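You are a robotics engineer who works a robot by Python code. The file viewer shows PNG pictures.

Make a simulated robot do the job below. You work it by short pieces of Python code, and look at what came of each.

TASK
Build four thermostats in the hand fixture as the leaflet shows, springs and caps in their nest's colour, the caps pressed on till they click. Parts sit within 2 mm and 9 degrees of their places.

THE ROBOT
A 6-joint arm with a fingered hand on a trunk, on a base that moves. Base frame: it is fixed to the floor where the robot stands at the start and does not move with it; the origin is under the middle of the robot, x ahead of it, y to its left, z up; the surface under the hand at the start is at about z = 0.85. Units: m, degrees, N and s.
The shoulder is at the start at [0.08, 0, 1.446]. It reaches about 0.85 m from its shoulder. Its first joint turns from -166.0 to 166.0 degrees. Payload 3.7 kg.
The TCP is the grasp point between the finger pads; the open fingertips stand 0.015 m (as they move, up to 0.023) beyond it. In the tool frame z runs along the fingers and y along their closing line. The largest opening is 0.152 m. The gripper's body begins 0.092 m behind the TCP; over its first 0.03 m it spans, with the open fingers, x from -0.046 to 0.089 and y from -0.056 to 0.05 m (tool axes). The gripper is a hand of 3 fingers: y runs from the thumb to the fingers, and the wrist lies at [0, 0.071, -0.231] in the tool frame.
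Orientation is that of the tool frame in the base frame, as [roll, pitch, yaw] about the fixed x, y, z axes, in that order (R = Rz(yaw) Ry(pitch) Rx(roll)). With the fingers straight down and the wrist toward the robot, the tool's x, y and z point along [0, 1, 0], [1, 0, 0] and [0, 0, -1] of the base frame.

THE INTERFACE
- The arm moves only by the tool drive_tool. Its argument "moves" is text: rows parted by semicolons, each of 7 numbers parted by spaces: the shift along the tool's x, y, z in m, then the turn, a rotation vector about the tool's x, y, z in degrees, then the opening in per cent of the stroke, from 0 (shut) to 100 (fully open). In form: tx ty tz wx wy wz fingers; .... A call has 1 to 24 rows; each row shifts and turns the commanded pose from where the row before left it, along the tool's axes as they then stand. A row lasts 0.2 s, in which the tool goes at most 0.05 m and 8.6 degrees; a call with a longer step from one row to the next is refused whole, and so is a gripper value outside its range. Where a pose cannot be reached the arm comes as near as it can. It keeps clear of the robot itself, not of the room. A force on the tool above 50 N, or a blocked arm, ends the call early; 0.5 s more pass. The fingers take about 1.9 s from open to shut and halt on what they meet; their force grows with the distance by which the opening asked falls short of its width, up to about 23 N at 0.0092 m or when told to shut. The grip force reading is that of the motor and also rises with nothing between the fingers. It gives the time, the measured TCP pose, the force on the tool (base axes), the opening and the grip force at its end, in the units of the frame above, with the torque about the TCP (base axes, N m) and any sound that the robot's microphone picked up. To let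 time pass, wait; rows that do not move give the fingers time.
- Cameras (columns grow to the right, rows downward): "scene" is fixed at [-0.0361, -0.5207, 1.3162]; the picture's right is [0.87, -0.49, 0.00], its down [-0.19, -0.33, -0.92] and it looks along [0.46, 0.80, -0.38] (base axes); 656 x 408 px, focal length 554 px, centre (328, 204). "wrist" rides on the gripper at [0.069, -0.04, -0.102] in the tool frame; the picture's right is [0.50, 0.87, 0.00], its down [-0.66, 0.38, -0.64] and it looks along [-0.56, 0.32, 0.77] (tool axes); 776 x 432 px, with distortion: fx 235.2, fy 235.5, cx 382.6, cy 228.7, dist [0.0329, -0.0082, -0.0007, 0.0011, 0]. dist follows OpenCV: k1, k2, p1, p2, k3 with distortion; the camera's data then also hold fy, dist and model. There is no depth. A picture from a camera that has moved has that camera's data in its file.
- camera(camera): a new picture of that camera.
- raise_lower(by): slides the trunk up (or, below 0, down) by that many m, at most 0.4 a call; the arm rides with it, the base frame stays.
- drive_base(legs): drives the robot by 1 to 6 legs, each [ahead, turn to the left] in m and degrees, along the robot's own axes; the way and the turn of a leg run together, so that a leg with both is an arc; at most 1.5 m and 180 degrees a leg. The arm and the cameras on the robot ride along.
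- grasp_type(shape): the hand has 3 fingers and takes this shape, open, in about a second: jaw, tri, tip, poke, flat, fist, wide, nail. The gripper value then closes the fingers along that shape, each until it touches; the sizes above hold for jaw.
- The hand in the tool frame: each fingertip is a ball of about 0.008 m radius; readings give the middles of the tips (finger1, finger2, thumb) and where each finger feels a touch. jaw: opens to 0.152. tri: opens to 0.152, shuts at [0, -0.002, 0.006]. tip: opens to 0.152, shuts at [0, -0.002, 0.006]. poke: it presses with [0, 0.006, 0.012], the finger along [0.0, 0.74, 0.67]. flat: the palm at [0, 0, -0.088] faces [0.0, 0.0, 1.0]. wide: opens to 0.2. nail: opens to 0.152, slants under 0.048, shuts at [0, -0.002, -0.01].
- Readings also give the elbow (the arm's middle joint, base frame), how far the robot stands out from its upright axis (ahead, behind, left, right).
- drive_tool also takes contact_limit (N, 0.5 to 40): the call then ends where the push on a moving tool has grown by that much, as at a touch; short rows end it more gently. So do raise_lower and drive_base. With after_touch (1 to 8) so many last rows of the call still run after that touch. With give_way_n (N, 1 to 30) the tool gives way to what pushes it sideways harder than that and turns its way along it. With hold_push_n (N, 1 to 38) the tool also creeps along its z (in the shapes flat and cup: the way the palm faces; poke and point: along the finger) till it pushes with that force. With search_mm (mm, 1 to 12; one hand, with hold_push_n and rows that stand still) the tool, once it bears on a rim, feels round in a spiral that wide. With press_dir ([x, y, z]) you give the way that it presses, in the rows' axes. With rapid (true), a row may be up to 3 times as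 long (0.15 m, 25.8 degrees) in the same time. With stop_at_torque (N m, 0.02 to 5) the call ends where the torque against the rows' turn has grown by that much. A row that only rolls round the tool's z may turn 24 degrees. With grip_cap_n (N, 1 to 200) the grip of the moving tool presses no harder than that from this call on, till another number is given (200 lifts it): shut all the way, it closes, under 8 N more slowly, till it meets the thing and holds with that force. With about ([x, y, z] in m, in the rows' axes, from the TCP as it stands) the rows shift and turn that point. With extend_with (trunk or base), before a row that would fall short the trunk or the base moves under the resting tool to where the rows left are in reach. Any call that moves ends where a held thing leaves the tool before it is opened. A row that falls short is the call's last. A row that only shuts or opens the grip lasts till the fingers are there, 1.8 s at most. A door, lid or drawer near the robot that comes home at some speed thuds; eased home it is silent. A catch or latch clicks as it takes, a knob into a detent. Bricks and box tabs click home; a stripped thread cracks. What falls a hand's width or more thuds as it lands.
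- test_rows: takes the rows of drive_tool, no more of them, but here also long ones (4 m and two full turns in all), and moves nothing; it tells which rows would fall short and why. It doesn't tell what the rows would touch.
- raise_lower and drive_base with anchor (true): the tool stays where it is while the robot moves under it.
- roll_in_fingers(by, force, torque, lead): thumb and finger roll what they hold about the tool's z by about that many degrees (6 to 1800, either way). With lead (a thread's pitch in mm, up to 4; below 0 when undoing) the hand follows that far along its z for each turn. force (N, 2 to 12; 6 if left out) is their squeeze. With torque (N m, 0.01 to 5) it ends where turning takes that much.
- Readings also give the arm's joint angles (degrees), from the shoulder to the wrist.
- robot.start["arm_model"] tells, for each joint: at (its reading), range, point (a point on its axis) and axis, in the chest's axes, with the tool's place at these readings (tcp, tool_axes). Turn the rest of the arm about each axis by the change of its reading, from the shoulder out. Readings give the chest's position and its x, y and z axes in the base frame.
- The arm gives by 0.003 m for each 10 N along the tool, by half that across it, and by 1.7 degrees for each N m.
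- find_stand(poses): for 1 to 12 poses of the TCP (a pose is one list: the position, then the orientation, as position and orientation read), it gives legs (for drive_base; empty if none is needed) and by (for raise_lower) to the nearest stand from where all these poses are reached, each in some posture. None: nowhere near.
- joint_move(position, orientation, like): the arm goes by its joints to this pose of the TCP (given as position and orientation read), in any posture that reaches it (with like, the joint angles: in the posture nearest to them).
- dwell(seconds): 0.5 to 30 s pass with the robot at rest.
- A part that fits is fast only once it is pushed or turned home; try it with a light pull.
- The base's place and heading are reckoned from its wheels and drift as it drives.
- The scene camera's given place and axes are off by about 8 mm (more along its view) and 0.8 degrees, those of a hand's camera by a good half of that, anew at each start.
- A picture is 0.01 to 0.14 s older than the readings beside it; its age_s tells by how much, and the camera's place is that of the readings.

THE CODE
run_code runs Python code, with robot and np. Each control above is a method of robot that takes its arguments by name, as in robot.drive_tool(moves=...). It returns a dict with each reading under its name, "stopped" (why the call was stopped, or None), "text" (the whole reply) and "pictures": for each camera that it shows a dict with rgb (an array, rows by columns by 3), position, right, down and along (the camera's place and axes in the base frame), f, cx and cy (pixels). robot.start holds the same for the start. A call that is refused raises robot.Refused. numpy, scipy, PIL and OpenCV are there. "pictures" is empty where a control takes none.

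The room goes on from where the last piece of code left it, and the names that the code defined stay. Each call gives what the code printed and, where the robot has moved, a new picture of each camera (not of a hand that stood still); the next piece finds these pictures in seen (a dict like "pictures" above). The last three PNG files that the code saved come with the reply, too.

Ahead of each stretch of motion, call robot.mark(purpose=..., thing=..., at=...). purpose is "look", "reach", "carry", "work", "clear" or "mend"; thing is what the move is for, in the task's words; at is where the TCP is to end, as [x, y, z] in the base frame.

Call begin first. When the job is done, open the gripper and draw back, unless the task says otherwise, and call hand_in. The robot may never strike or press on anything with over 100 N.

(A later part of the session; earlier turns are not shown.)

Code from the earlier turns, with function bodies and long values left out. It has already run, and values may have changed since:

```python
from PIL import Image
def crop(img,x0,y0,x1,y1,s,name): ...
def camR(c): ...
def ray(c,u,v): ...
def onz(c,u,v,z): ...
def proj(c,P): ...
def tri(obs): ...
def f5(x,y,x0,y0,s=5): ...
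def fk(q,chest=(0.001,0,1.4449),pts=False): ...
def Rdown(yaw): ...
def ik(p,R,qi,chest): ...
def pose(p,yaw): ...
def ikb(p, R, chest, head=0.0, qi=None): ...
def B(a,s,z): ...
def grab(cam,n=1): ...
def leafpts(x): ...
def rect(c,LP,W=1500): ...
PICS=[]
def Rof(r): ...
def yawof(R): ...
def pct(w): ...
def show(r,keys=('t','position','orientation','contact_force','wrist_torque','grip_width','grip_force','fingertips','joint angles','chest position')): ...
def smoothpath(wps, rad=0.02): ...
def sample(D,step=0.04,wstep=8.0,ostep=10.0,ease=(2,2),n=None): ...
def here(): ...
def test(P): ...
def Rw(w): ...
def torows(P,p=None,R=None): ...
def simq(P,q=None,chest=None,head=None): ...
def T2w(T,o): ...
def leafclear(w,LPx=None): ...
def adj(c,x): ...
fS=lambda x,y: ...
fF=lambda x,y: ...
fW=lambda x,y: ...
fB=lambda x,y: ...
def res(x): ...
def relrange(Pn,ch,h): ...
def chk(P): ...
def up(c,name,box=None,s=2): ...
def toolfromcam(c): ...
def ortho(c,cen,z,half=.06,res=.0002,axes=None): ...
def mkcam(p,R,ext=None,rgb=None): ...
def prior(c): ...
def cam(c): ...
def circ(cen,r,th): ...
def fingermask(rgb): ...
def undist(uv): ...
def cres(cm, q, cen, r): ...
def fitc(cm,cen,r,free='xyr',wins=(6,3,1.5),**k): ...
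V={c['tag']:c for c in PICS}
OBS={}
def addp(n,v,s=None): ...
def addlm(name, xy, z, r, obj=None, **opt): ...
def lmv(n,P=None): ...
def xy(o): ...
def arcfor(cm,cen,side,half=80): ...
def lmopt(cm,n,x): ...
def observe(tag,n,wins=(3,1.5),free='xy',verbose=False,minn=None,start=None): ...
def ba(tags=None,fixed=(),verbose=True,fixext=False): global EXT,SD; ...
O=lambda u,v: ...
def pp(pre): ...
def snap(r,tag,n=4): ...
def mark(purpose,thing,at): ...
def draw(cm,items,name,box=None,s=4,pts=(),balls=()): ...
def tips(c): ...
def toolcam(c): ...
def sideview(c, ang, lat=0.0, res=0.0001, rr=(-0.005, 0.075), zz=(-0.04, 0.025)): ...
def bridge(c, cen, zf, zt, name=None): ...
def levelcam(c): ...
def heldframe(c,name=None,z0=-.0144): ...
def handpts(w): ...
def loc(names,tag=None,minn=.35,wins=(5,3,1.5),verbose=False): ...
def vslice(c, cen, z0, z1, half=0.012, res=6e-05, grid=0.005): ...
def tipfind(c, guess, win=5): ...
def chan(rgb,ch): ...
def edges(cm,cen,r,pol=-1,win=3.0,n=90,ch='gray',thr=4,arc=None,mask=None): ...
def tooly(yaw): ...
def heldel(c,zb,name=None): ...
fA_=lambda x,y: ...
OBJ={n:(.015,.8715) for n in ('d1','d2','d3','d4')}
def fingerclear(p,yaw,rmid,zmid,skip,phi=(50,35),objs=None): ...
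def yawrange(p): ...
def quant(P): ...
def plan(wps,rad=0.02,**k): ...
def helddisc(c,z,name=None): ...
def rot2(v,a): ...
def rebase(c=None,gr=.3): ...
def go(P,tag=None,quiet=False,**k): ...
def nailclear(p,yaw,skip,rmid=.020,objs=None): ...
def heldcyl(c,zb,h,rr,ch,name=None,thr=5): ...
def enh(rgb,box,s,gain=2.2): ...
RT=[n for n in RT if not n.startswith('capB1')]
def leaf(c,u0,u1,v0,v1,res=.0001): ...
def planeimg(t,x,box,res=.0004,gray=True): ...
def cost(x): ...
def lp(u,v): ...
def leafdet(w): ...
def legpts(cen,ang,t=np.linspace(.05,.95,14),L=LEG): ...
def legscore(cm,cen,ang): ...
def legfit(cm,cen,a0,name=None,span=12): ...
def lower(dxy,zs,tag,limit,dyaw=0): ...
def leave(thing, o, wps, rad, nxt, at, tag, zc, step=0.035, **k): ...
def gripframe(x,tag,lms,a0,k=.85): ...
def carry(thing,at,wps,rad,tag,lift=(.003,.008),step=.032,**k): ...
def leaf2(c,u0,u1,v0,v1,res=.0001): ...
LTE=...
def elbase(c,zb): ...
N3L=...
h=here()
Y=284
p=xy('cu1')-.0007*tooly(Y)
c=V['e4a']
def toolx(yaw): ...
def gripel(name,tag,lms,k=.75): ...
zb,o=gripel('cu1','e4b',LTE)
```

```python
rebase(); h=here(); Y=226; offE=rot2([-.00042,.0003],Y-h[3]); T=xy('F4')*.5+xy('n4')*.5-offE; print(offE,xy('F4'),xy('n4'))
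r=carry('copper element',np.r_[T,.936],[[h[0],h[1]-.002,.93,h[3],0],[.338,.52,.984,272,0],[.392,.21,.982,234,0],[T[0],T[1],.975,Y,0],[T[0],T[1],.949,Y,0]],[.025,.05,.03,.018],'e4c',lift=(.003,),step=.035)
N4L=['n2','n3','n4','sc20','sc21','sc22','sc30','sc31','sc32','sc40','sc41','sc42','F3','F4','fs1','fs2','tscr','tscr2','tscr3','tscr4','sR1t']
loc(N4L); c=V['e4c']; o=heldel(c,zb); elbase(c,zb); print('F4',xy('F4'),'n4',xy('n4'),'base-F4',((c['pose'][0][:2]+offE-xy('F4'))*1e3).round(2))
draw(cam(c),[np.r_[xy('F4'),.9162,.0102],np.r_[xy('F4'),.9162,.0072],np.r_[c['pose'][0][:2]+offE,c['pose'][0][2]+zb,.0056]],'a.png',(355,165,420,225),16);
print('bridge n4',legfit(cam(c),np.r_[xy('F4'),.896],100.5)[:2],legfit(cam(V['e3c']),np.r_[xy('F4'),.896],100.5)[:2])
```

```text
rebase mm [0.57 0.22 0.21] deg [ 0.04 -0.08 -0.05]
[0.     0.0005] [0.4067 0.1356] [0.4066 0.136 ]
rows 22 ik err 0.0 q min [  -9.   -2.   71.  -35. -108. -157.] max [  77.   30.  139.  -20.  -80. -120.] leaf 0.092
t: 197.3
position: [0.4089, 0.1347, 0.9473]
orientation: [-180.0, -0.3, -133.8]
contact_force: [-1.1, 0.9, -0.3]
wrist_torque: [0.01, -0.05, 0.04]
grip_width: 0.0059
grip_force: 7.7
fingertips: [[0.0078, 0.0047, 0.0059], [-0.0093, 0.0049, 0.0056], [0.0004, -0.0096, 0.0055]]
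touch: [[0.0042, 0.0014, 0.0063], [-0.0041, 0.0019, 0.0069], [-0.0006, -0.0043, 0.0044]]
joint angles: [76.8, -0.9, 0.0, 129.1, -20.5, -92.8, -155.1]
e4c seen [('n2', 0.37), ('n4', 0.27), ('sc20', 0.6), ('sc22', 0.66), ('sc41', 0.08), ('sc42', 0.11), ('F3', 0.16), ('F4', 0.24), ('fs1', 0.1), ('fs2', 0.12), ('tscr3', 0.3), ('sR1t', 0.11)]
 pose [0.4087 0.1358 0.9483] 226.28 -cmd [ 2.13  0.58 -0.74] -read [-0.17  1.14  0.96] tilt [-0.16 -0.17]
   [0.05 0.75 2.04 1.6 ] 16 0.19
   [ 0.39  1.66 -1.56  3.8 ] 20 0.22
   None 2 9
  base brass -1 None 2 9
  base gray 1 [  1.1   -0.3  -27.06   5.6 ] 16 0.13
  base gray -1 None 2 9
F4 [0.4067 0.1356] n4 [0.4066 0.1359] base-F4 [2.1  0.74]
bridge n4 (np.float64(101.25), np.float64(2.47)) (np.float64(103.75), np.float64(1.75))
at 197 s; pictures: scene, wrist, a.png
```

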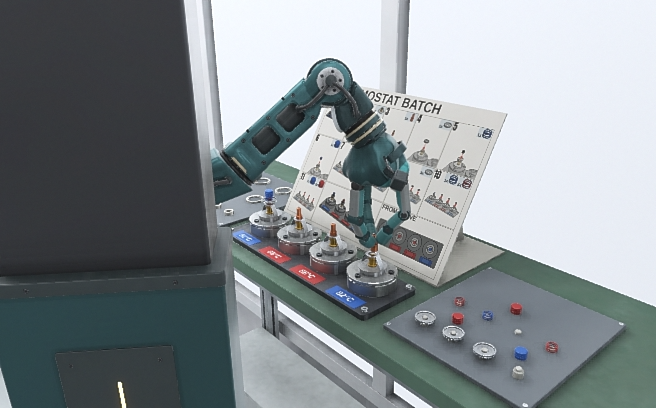

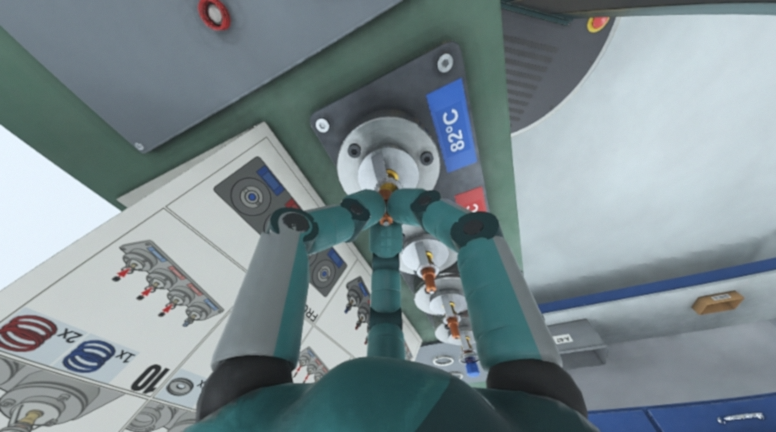

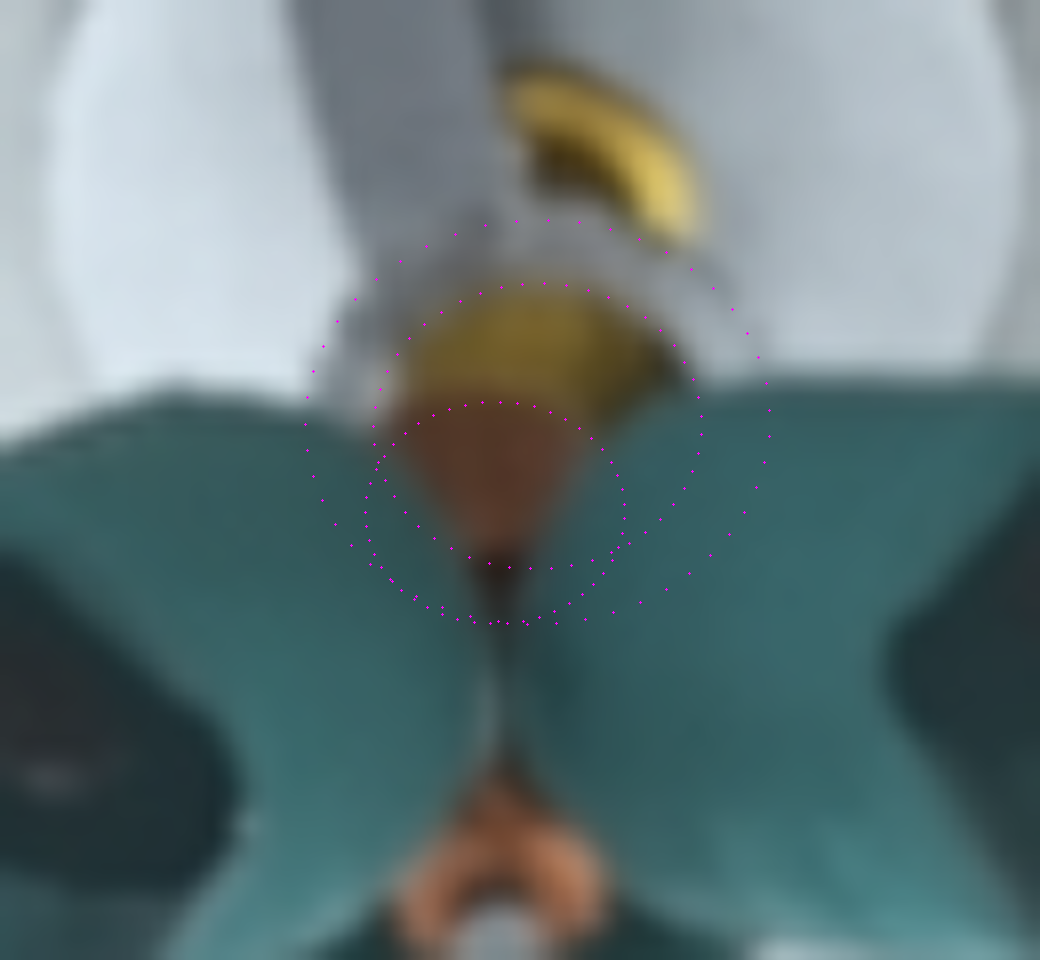

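```python
rebase()
r=lower((-.0018,-.0001),(.9478,.9455,.943,.9405,.938,.936,.9345,.933),'e4d',2.5)
loc(N4L); c=V['e4d']; o=heldel(c,zb,'a.png'); print('base z',c['pose'][0][2]+zb,'pin',c['pose'][0][:2]+o[0][0][:2],xy('F4'))
```

```text
rebase mm [ 2.13  0.58 -0.74] deg [-0.17  0.16  0.28]
t: 199.6
position: [0.4057, 0.1359, 0.9351]
orientation: [-180.0, -0.3, -133.8]
contact_force: [-0.3, 0.1, 0.8]
wrist_torque: [0.0, 0.0, 0.05]
grip_width: 0.0069
grip_force: 7.1
fingertips: [[0.0078, 0.0047, 0.0059], [-0.0092, 0.0054, 0.0048], [0.0004, -0.0096, 0.0055]]
touch: [[0.0034, 0.0014, 0.0058], [-0.0041, 0.0027, 0.0053], [-0.0001, -0.0049, 0.0043]]
joint angles: [77.0, -2.5, 0.0, 127.7, -20.3, -90.0, -154.3]
stopped in row 8: the force on the tool changed by as much as was asked; the commanded pose now lies on the row's line, as far along as the tool got
e4d seen [('n2', 0.4), ('n4', 0.29), ('sc20', 0.32), ('sc41', 0.14), ('sc42', 0.16), ('F3', 0.18), ('F4', 0.32), ('fs1', 0.1), ('fs2', 0.13), ('tscr3', 0.33), ('sR1t', 0.14)]
 pose [0.4058 0.1351 0.936 ] 226.25 -cmd [ 0.06 -0.76  0.86] -read [ 0.06 -0.76  0.86] tilt [-0.15 -0.11]
   [0.24 0.96 2.04 1.6 ] 15 0.17
   [ 0.69  2.25 -1.56  3.8 ] 19 0.17
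   None 0 9
base z 0.9088924938532983 pin [0.406  0.1361] [0.4066 0.1357]
at 200 s; pictures: scene, wrist, a.png
```

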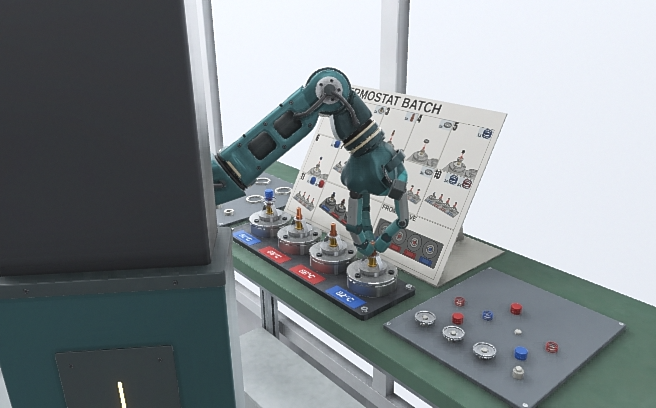

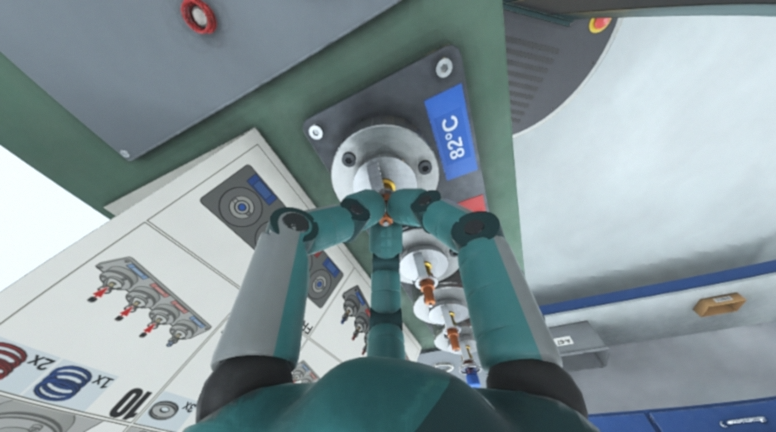

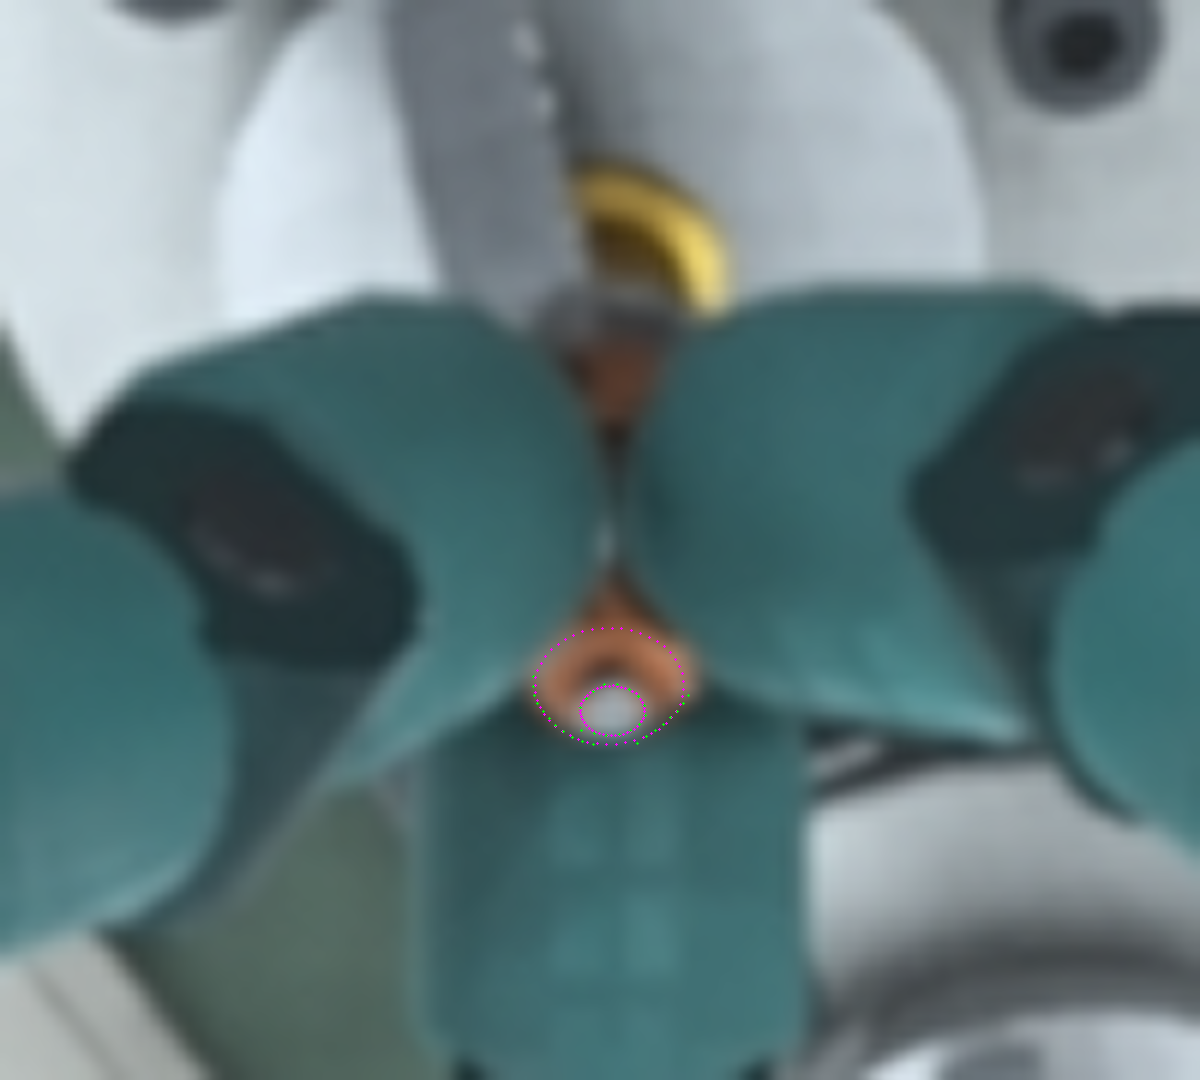

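```python
for t in ('d1a','d1b','d1c','d1d','d1e','d1f'):
    c=V[t]; print(t,c['pose'][0],yawof(c['pose'][1]).round(1),c['r']['grip_width'],c['r']['grip_force'],c['r']['fingertips'],c['r'].get('touch'))
for d,gone in (('d1',[]),('d2',['d1']),('d3',['d1','d2']),('d3',[]),('d2',['d3']),('d1',['d3','d2'])):
    O={k:v for k,v in OBJ.items() if k not in gone}
    for g in gone: O[g+'peg']=(.007,.8705)
    p=xy(d); print(d,gone,p.round(4),np.round(yawrange(np.r_[p,.875])))
    print('   ',[(y,round(fingerclear(p,y,.0275,.8694,d,phi=(35,28),objs=O)[0]*1e3,1)) for y in range(150,230,6)])
ims=[ortho(cam(V['rt1']),(.48,-.06),.868,.12,.0003,axes=(np.array([1.,0,0]),np.array([0,-1.,0])))]
s,_=grab('scene',8); Image.fromarray(enh(s['rgb'],(240,170,410,300),7,1.0)).save('b.png')
Image.fromarray(ims[0]).save('a.png')
```

```text
d1a [ 0.4394 -0.1402  0.8762] 211.9 0.0363 7.2 [[0.0188, 0.0106, 0.0042], [-0.019, 0.01, 0.0053], [0.0004, -0.0277, 0.0054]] None
d1b [ 0.4396 -0.1403  0.8763] 211.9 0.0334 0.0 [[0.022, 0.0131, 0.0059], [-0.0216, 0.0133, 0.0061], [-0.0001, -0.0261, 0.0055]] None
d1c [ 0.4391 -0.1416  0.876 ] 211.9 0.0248 6.9 [[0.0171, 0.0097, 0.0056], [-0.0182, 0.0095, 0.0063], [0.0, -0.0201, 0.0068]] [[0.0127, 0.0069, 0.0062], [-0.0133, 0.0069, 0.0064], [-0.0002, -0.0144, 0.0058]]
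d1d [0.3527 0.417  0.9559] 258.1 0.0248 7.7 [[0.0171, 0.0097, 0.0056], [-0.0182, 0.0095, 0.0063], [0.0, -0.0201, 0.0068]] [[0.0125, 0.0065, 0.0068], [-0.0135, 0.0072, 0.0064], [-0.0006, -0.0146, 0.0063]]
d1e [0.3567 0.4159 0.9465] 258.0 0.0249 7.6 [[0.0171, 0.0097, 0.0056], [-0.0182, 0.0095, 0.0063], [0.0, -0.0201, 0.0068]] [[0.0117, 0.0075, 0.0054], [-0.0128, 0.0068, 0.0058], [-0.0003, -0.0146, 0.0056]]
d1f [0.3559 0.4154 0.9291] 258.0 0.0253 7.7 [[0.018, 0.0106, 0.0058], [-0.0182, 0.0095, 0.0063], [0.0, -0.0201, 0.0068]] [[0.0119, 0.0074, 0.006], [-0.0128, 0.0066, 0.0059], [-0.0005, -0.0146, 0.0058]]
d1 [] [0.4112 0.0074] [143. 223.]
    [(150, np.float64(6.6)), (156, np.float64(5.8)), (162, np.float64(3.0)), (168, np.float64(0.5)), (174, np.float64(-1.6)), (180, np.float64(-3.0)), (186, np.float64(-3.9)), (192, np.float64(-4.1)), (198, np.float64(-3.6)), (204, np.float64(-2.4)), (210, np.float64(-0.6)), (216, np.float64(1.8)), (222, np.float64(4.4)), (228, np.float64(4.8))]
d2 ['d1'] [ 0.4203 -0.0419] [139. 219.]
    [(150, np.float64(6.6)), (156, np.float64(5.8)), (162, np.float64(3.0)), (168, np.float64(0.4)), (174, np.float64(-1.6)), (180, np.float64(-3.1)), (186, np.float64(-4.0)), (192, np.float64(-4.2)), (198, np.float64(-3.6)), (204, np.float64(-2.4)), (210, np.float64(-0.6)), (216, np.float64(1.8)), (222, np.float64(4.4)), (228, np.float64(7.3))]
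d3 ['d1', 'd2'] [ 0.4294 -0.0912] [135. 215.]
    [(150, np.float64(6.6)), (156, np.float64(9.2)), (162, np.float64(11.1)), (168, np.float64(8.5)), (174, np.float64(6.3)), (180, np.float64(4.6)), (186, np.float64(3.6)), (192, np.float64(3.4)), (198, np.float64(4.0)), (204, np.float64(5.3)), (210, np.float64(7.2)), (216, np.float64(6.9)), (222, np.float64(4.6)), (228, np.float64(2.9))]
d3 [] [ 0.4294 -0.0912] [135. 215.]
    [(150, np.float64(-1.2)), (156, np.float64(1.2)), (162, np.float64(4.1)), (168, np.float64(7.1)), (174, np.float64(6.3)), (180, np.float64(4.6)), (186, np.float64(3.6)), (192, np.float64(3.4)), (198, np.float64(4.0)), (204, np.float64(5.3)), (210, np.float64(7.2)), (216, np.float64(5.4)), (222, np.float64(2.5)), (228, np.float64(-0.1))]
d2 ['d3'] [ 0.4203 -0.0419] [139. 219.]
    [(150, np.float64(-1.1)), (156, np.float64(1.2)), (162, np.float64(4.1)), (168, np.float64(4.3)), (174, np.float64(1.9)), (180, np.float64(0.2)), (186, np.float64(-0.8)), (192, np.float64(-1.0)), (198, np.float64(-0.4)), (204, np.float64(0.9)), (210, np.float64(3.0)), (216, np.float64(5.4)), (222, np.float64(2.6)), (228, np.float64(-0.0))]
d1 ['d3', 'd2'] [0.4112 0.0074] [143. 223.]
    [(150, np.float64(6.6)), (156, np.float64(9.3)), (162, np.float64(10.8)), (168, np.float64(8.2)), (174, np.float64(6.0)), (180, np.float64(4.3)), (186, np.float64(3.4)), (192, np.float64(3.2)), (198, np.float64(3.8)), (204, np.float64(5.1)), (210, np.float64(7.1)), (216, np.float64(9.5)), (222, np.float64(7.0)), (228, np.float64(4.8))]
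at 200 s; pictures: b.png, a.png
```

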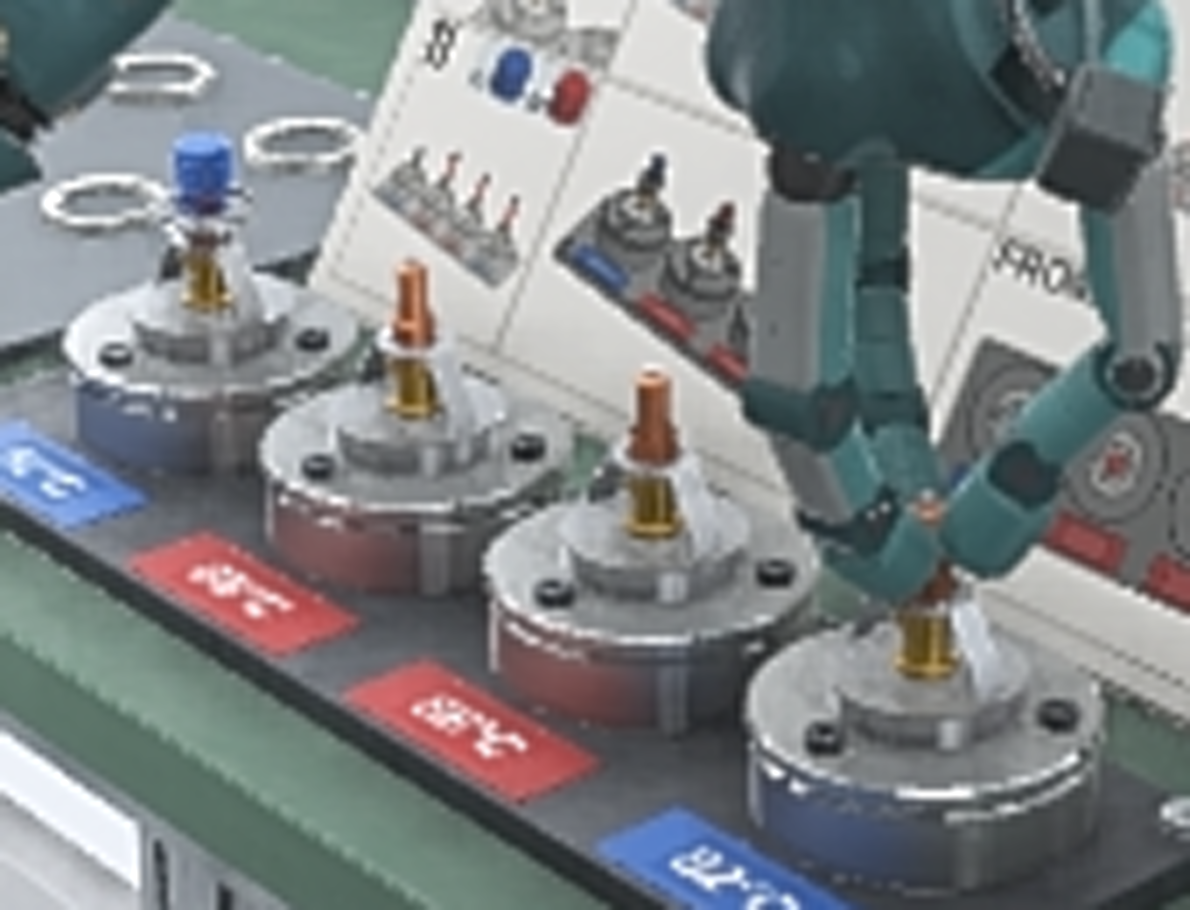

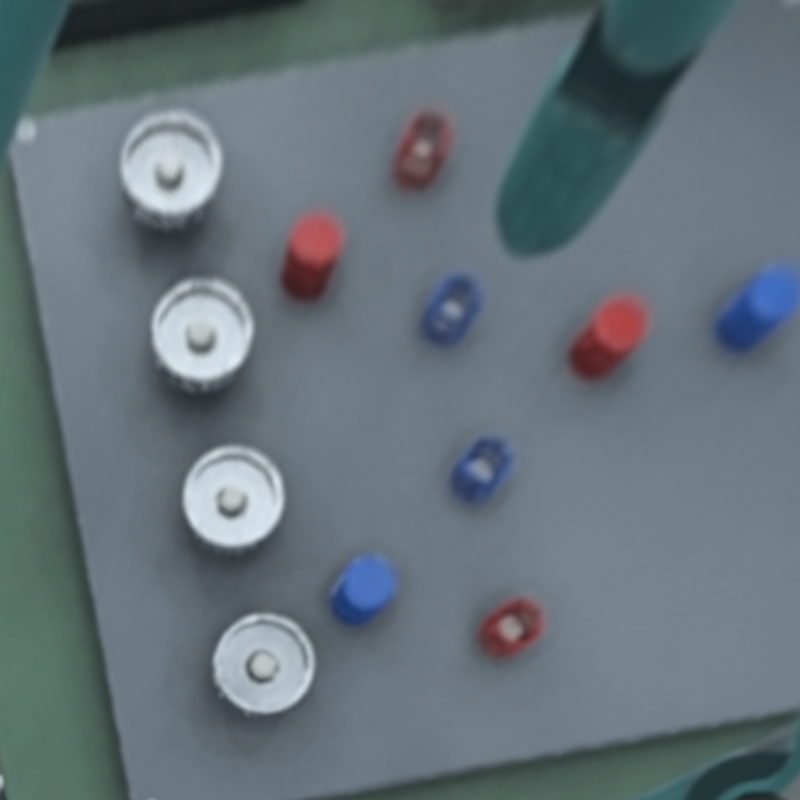

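```python
rebase(); h=here(); Y=211; p=xy('d3')-.0007*tooly(Y)
r=leave('copper element',17,[[h[0],h[1],.968,h[3],25],[.418,.02,.955,217,25],[p[0],p[1],.915,Y,25],[p[0],p[1],.8758,Y,25]],[.012,.04,.022],'valve disc',np.r_[p,.8754],'d2a',.968,step=.032)
loc(RT); c=V['d2a']; x,hh=helddisc(c,.8712-c['pose'][0][2],'a.png'); print('part-TCP',((xy('d3')-c['pose'][0][:2])*1e3).round(2),'want',(.7*tooly(Y)).round(2))
```

```text
rebase mm [ 0.06 -0.76  0.86] deg [-0.11  0.15  0.16]
rows 12 ik err 0.0 q min [  77.   -2.   89.  -20.  -96. -164.] max [ 108.   17.  132.  -11.  -67. -155.] leaf 0.088
t 200.8 [0.4057, 0.1359, 0.9348] F [0.3, 0.3, -0.2] w 0.0266 0.0 stopped None
t: 203.7
position: [0.4289, -0.0919, 0.8768]
orientation: [179.9, 0.2, -148.9]
contact_force: [-0.2, -1.0, 0.2]
wrist_torque: [0.0, 0.0, 0.03]
grip_width: 0.0399
grip_force: 0.1
fingertips: [[0.0229, 0.0141, 0.0057], [-0.0237, 0.0143, 0.0069], [0.0, -0.0271, 0.0051]]
joint angles: [108.6, 16.4, 0.0, 89.2, -10.9, -67.1, -163.3]
d2a seen [('capR1t', 0.15), ('capR1b', 0.27), ('capR2t', 0.27), ('capR2b', 0.2), ('sB1t', 0.2), ('sB1b', 0.35), ('d1', 0.14), ('d2', 0.17), ('d3', 0.14), ('d1peg', 0.26), ('d2peg', 0.11), ('d3peg', 0.25), ('tscr2', 0.27), ('tscr3', 0.36), ('tscr4', 0.16)]
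 pose [ 0.429  -0.0918  0.875 ] 211.09 -cmd [-0.68 -0.05 -0.82] -read [ 0.14  0.08 -1.82] tilt [0.11 0.19]
d2a rim [ 0.32  0.93 -3.78 14.54] 70 0.14 hole [ 0.6   1.4  -6.78  5.01] 34 0.11
part-TCP [0.3  0.73] want [-0.36  0.6 ]
at 204 s; pictures: scene, wrist, a.png
```

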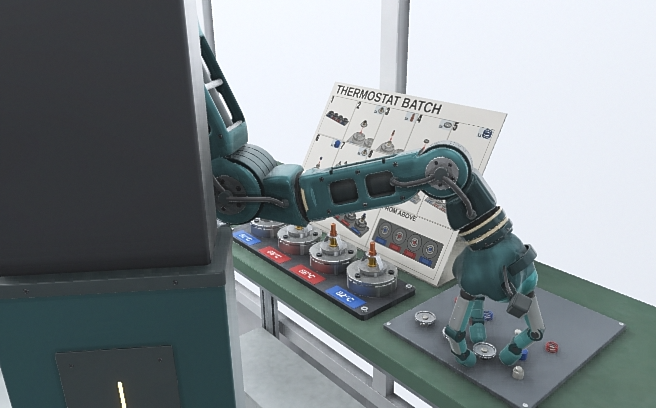

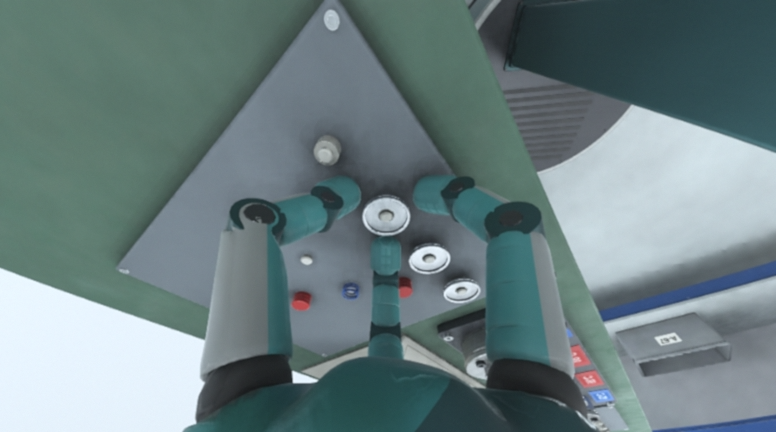

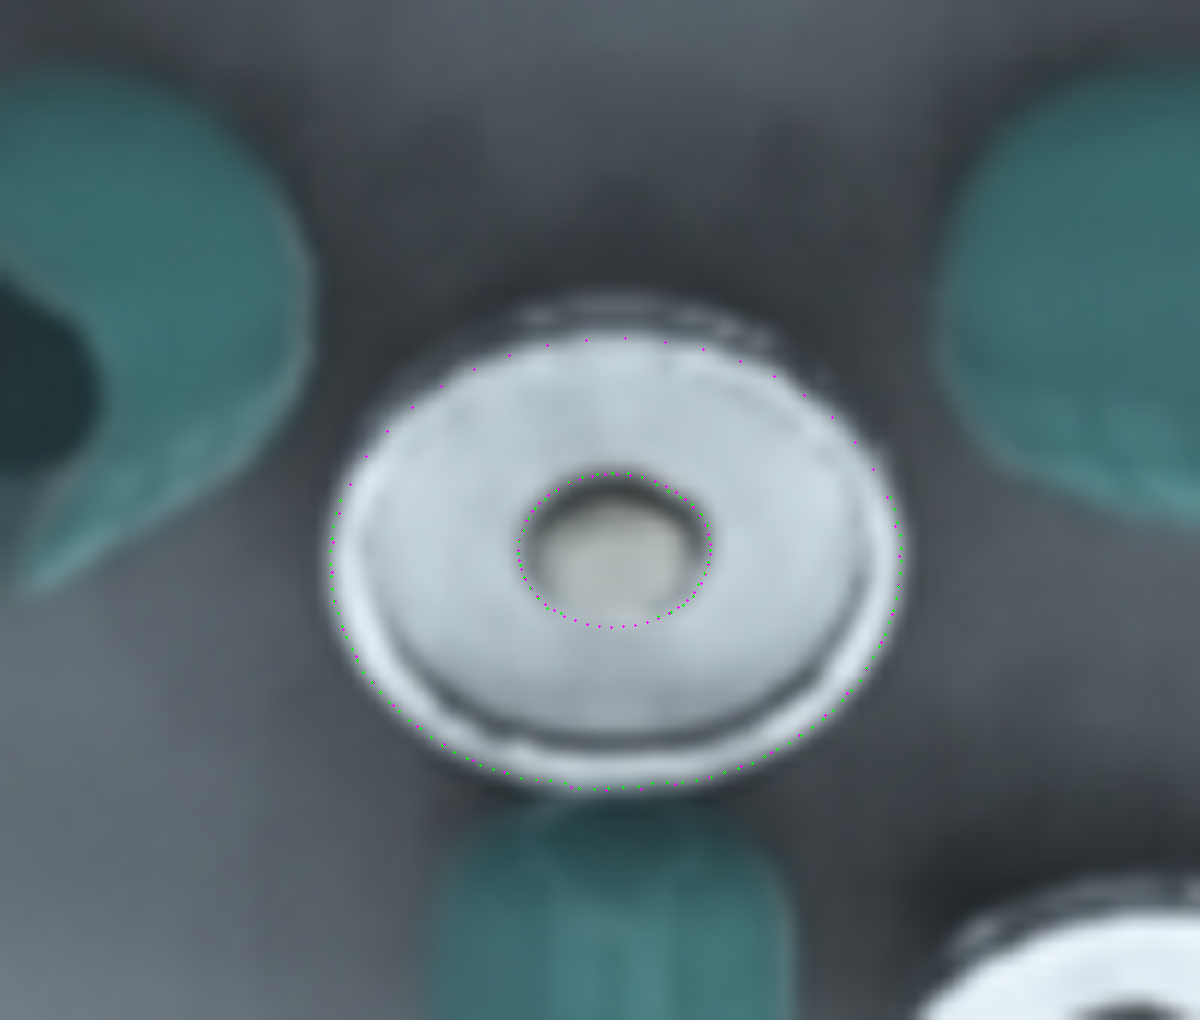

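```python
def gripdisc(name,tag,k=.7):
    c=PICS[-1]; rebase(); h=here(); e=(xy(name)-.0004*tooly(h[3])-h[:2])*k
    w=[h[0]+e[0],h[1]+e[1],h[2]+(.8759-h[2])*.85,h[3]]
    r=go(np.array([w+[h[4]],w+[0],w+[0],w+[0]]),tag,grip_cap_n=7.5)
    RT.remove(name); OBJ.pop(name); OBJ[name+'peg']=(.007,.8705)
    loc(RT); c=V[tag]; zd=.8712-c['pose'][0][2]; x,hh=helddisc(c,zd,'a.png'); return zd,x,hh
zd,x,hh=gripdisc('d3','d2b')
```

```text
rebase mm [-0.68 -0.05 -0.82] deg [ 0.19 -0.11  0.09]
t: 205.3
position: [0.4292, -0.0912, 0.8753]
orientation: [179.9, 0.2, -148.9]
contact_force: [-0.7, -0.3, -0.8]
mean force: [-0.74, 0.11, -0.09]
wrist_torque: [0.01, -0.03, -0.01]
grip_width: 0.0271
grip_force: 7.6
fingertips: [[0.0172, 0.0101, 0.0062], [-0.0162, 0.0091, 0.006], [0.0004, -0.0219, 0.0048]]
touch: [[0.0119, 0.0064, 0.0054], [-0.0126, 0.0061, 0.0054], [-0.0009, -0.0152, 0.0061]]
joint angles: [108.5, 16.3, 0.0, 89.4, -10.9, -67.3, -163.2]
d2b seen [('capR1t', 0.15), ('capR1b', 0.21), ('capR2t', 0.24), ('capR2b', 0.27), ('capB2b', 0.24), ('sB1t', 0.28), ('sB1b', 0.26), ('sR2t', 0.17), ('d1', 0.15), ('d2', 0.18), ('d1peg', 0.14), ('tscr2', 0.21), ('tscr3', 0.37), ('tscr4', 0.2)]
 pose [ 0.4294 -0.0911  0.8757] 211.15 -cmd [-0.03  0.47 -0.06] -read [0.16 0.12 0.41] tilt [0.15 0.16]
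d2b rim [ 0.88 -0.   -4.51 14.55] 50 0.17 hole [ 0.94  0.45 -7.51  4.95] 37 0.19
at 205 s; pictures: scene, wrist, a.png
```

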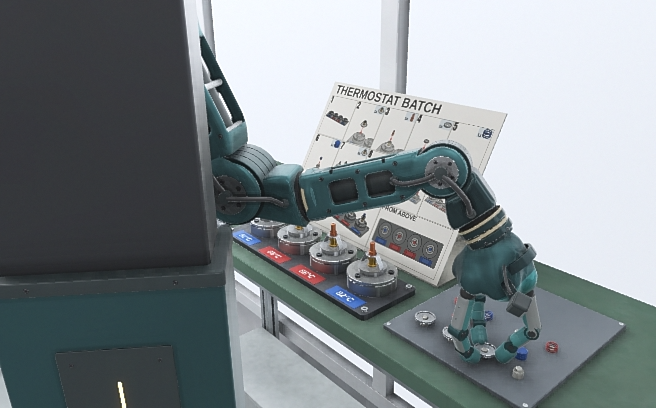

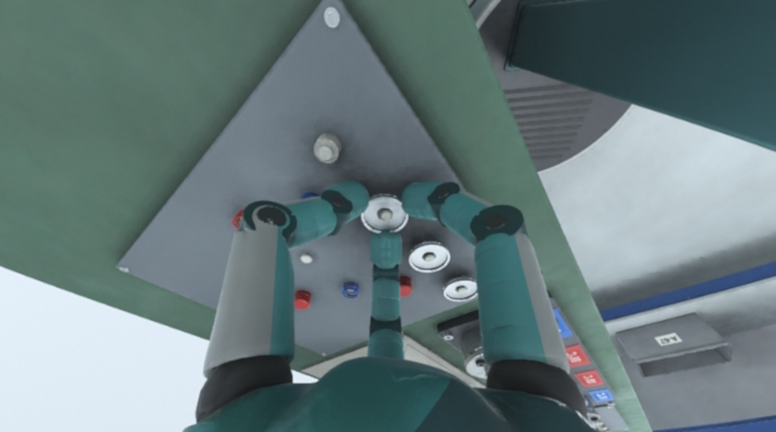

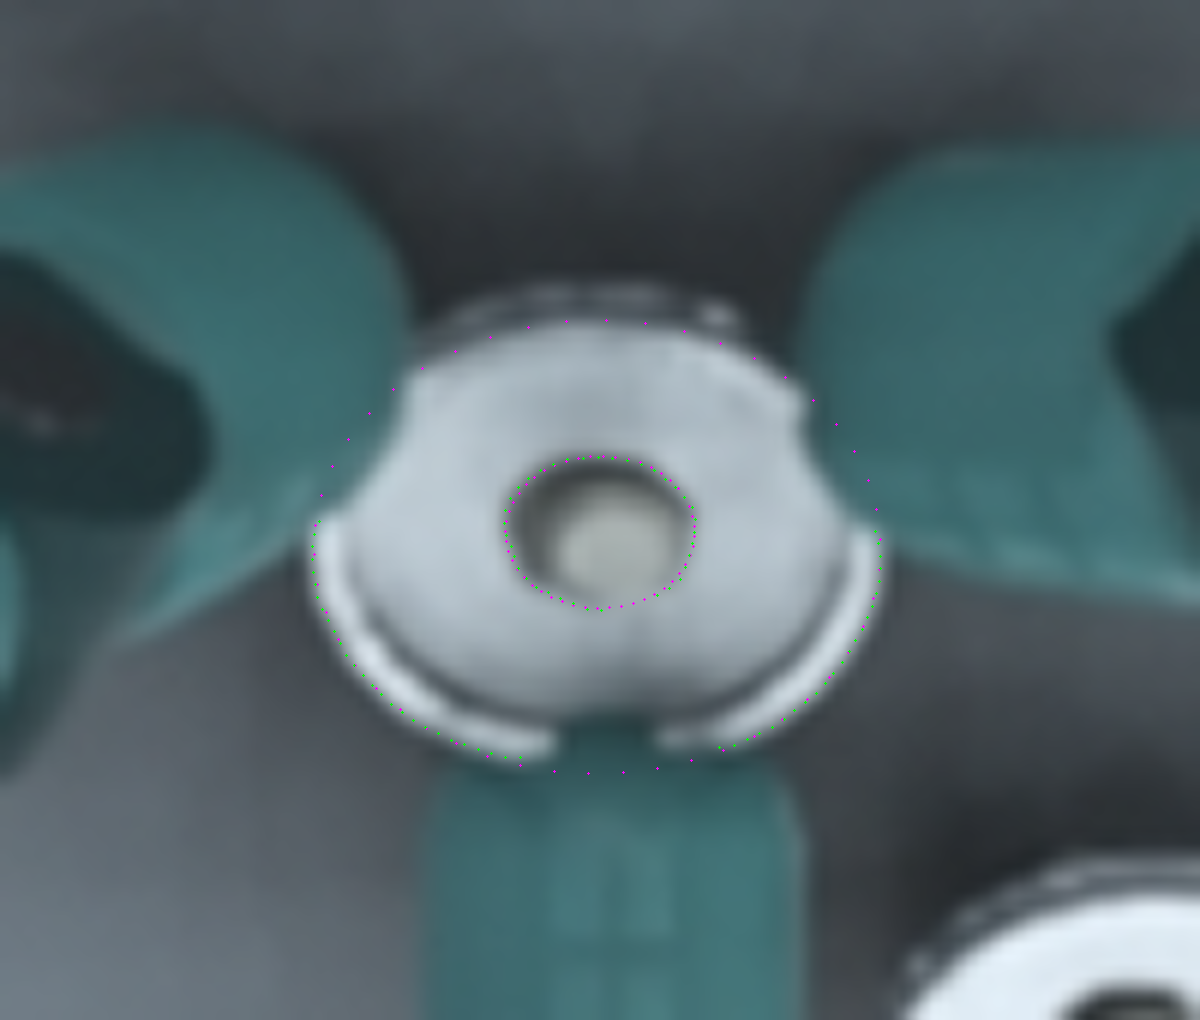

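```python
for k in (2,3,4):
    addlm(f'E{k}p',xy(f'F{k}'),('z.E1p',.9382),('r.pin',.0016),obj=f'E{k}',ch='B',n=16,thr=8)
    addlm(f'E{k}s',xy(f'F{k}'),('z.E1s',.9203),('r.sh',.006),obj=f'E{k}b',ch='brass',n=30,thr=8,side='near',half=105)
rebase(); h=here(); Y=244; offD=rot2((x[:2]+hh[:2])/2,Y-h[3]); T=xy('F2')-offD; print(offD)
r=carry('valve disc',np.r_[T,.929],[[h[0],h[1],.915,h[3],0],[.412,.05,.968,219,0],[.382,.27,.968,239,0],[T[0],T[1],.966,Y,0],[T[0],T[1],.9505,Y,0]],[.022,.05,.03,.012],'d2c',lift=(.003,.008),step=.035)
N2L=['n1','n2','n3','sc10','sc11','sc12','sc20','sc21','sc22','sc30','sc31','sc32','F2','F3','fs3','fs4','E3p','E3s']
loc(N2L); c=V['d2c']; x,hh=helddisc(c,zd,'a.png'); print('disc-F2',((c['pose'][0][:2]+x[:2]-xy('F2'))*1e3).round(2))
```

```text
rebase mm [-0.03  0.47 -0.06] deg [ 0.16 -0.15  0.12]
[0.0006 0.0007]
rows 18 ik err 0.0 q min [  35.   -4.   90.  -33. -104. -165.] max [ 108.   17.  137.  -11.  -68. -139.] leaf 0.087
t: 209.5
position: [0.3714, 0.3218, 0.9518]
orientation: [180.0, -0.2, -116.0]
contact_force: [-0.2, 0.4, 0.0]
wrist_torque: [-0.02, -0.05, 0.01]
grip_width: 0.0271
grip_force: 7.5
fingertips: [[0.0172, 0.0101, 0.0062], [-0.0175, 0.0102, 0.0056], [0.0004, -0.0219, 0.0048]]
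touch: [[0.0114, 0.0069, 0.0056], [-0.0123, 0.0069, 0.0059], [-0.001, -0.0154, 0.005]]
joint angles: [35.4, -4.0, 0.0, 133.3, -33.1, -102.2, -139.0]
d2c seen [('n1', 0.29), ('n2', 0.36), ('n3', 0.21), ('sc21', 0.27), ('sc22', 0.16), ('sc30', 0.31), ('F2', 0.2), ('F3', 0.23), ('fs3', 0.27), ('fs4', 0.29), ('E3s', 0.27)]
 pose [0.3726 0.3228 0.952 ] 243.82 -cmd [1.09 0.86 1.5 ] -read [1.16 1.   0.2 ] tilt [-0.1  -0.09]
d2c rim [ 0.9   0.25 -4.51 14.54] 48 0.24 hole [ 0.67  0.35 -7.51  4.64] 34 0.19
disc-F2 [1.37 0.43]
at 209 s; pictures: scene, wrist, a.png
```

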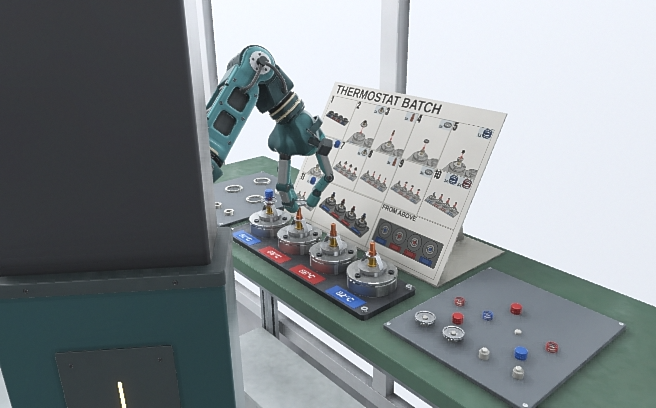

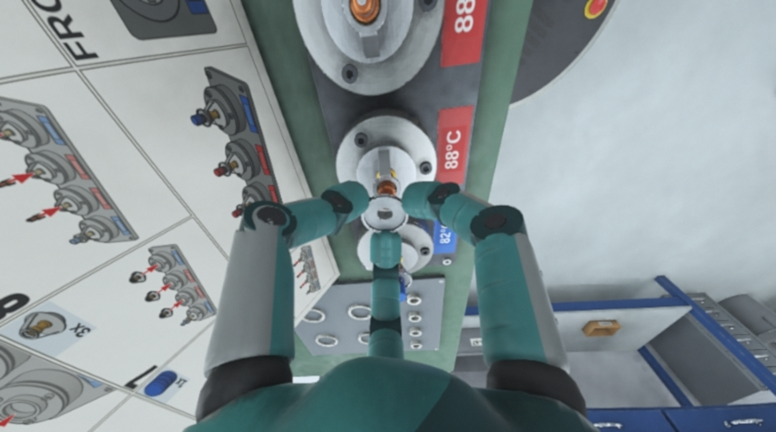

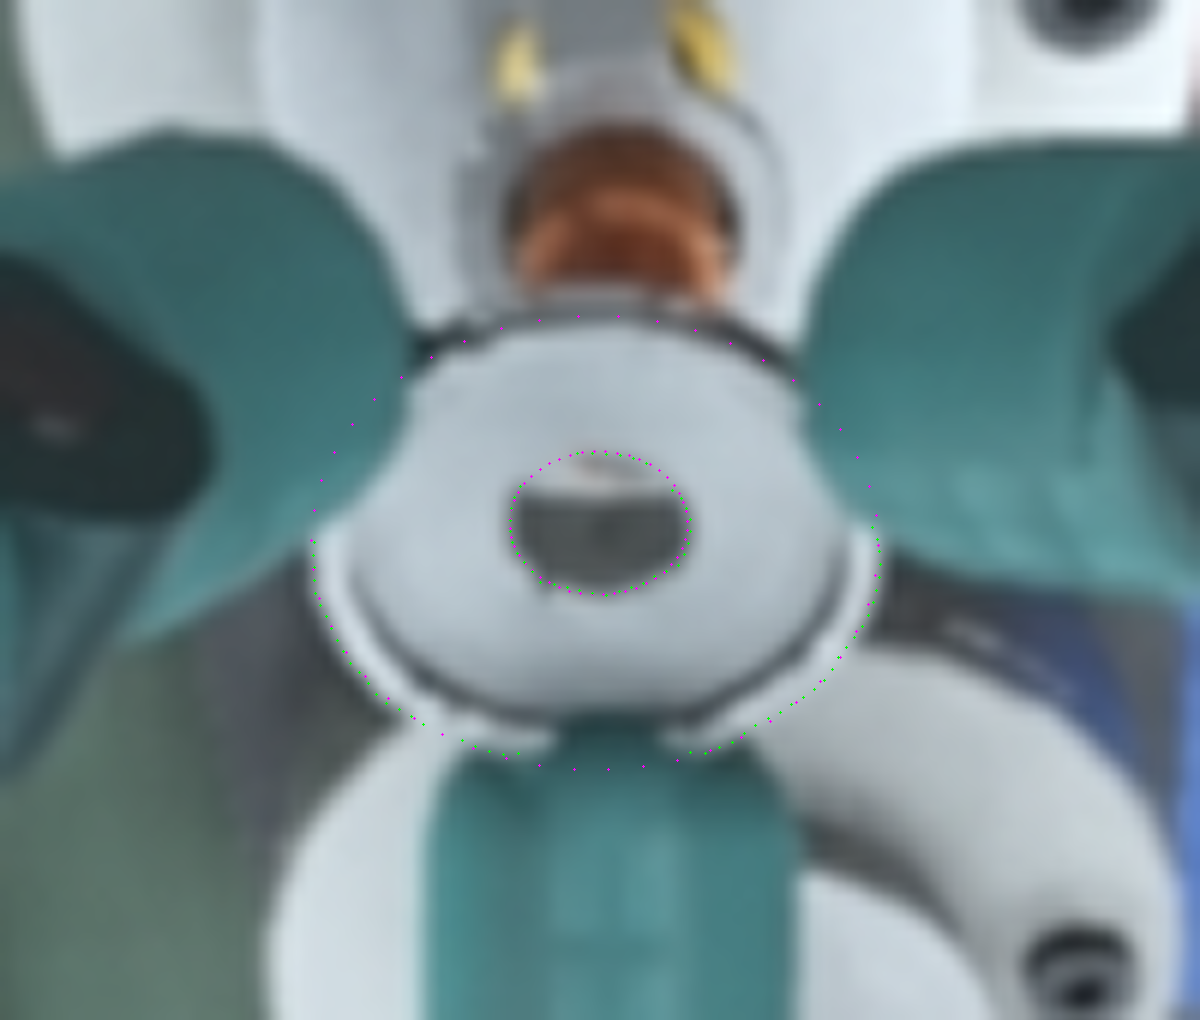

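```python
print(observe('d2c','E2s',verbose=True,minn=.3),xy('F2')); OBS.pop(('d2c','E2s'),None)
rebase()
r=lower((-.001,-.0003),(.950,.9475,.945,.9425,.9395,.9365,.9335,.931,.929,.9275,.926),'d2d',2.5)
loc(N2L); c=V['d2d']; x,hh=helddisc(c,zd,'a.png'); print('disc-F2',((c['pose'][0][:2]+x[:2]-xy('F2'))*1e3).round(2),'rim z',c['pose'][0][2]+zd)
```

```text
d2c E2s [-0.26  0.15  0.    0.  ] 26 0.28
[0.3719 0.3228 0.9204 0.006 ] [0.3721 0.3226]
rebase mm [1.09 0.86 1.5 ] deg [-0.09  0.1  -0.18]
t: 212.0
position: [0.3715, 0.3209, 0.9295]
orientation: [180.0, -0.2, -116.0]
contact_force: [-0.3, 0.2, 1.7]
wrist_torque: [0.0, 0.01, -0.02]
grip_width: 0.0275
grip_force: 7.8
fingertips: [[0.0172, 0.0101, 0.0062], [-0.0172, 0.0097, 0.0051], [0.0004, -0.0219, 0.0048]]
touch: [[0.0113, 0.0061, 0.0059], [-0.0131, 0.0076, 0.0055], [-0.0006, -0.0148, 0.0045]]
joint angles: [35.5, -6.3, 0.0, 130.1, -32.5, -97.5, -135.9]
stopped in row 10: the force on the tool changed by as much as was asked; the commanded pose now lies on the row's line, as far along as the tool got
d2d seen [('n1', 0.2), ('n2', 0.52), ('n3', 0.25), ('sc22', 0.29), ('sc30', 0.22), ('F2', 0.3), ('F3', 0.16), ('fs3', 0.22), ('E3s', 0.36)]
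 pose [0.3715 0.3219 0.9291] 244.01 -cmd [ 0.03  0.99 -0.41] -read [ 0.03  0.99 -0.41] tilt [-0.16 -0.07]
d2d rim [ 0.7   2.03 -4.51 14.54] 42 0.19 hole [ 0.59  2.   -7.51  4.93] 29 0.14
disc-F2 [0.14 1.29] rim z 0.9245855138094471
at 212 s; pictures: scene, wrist, a.png
```

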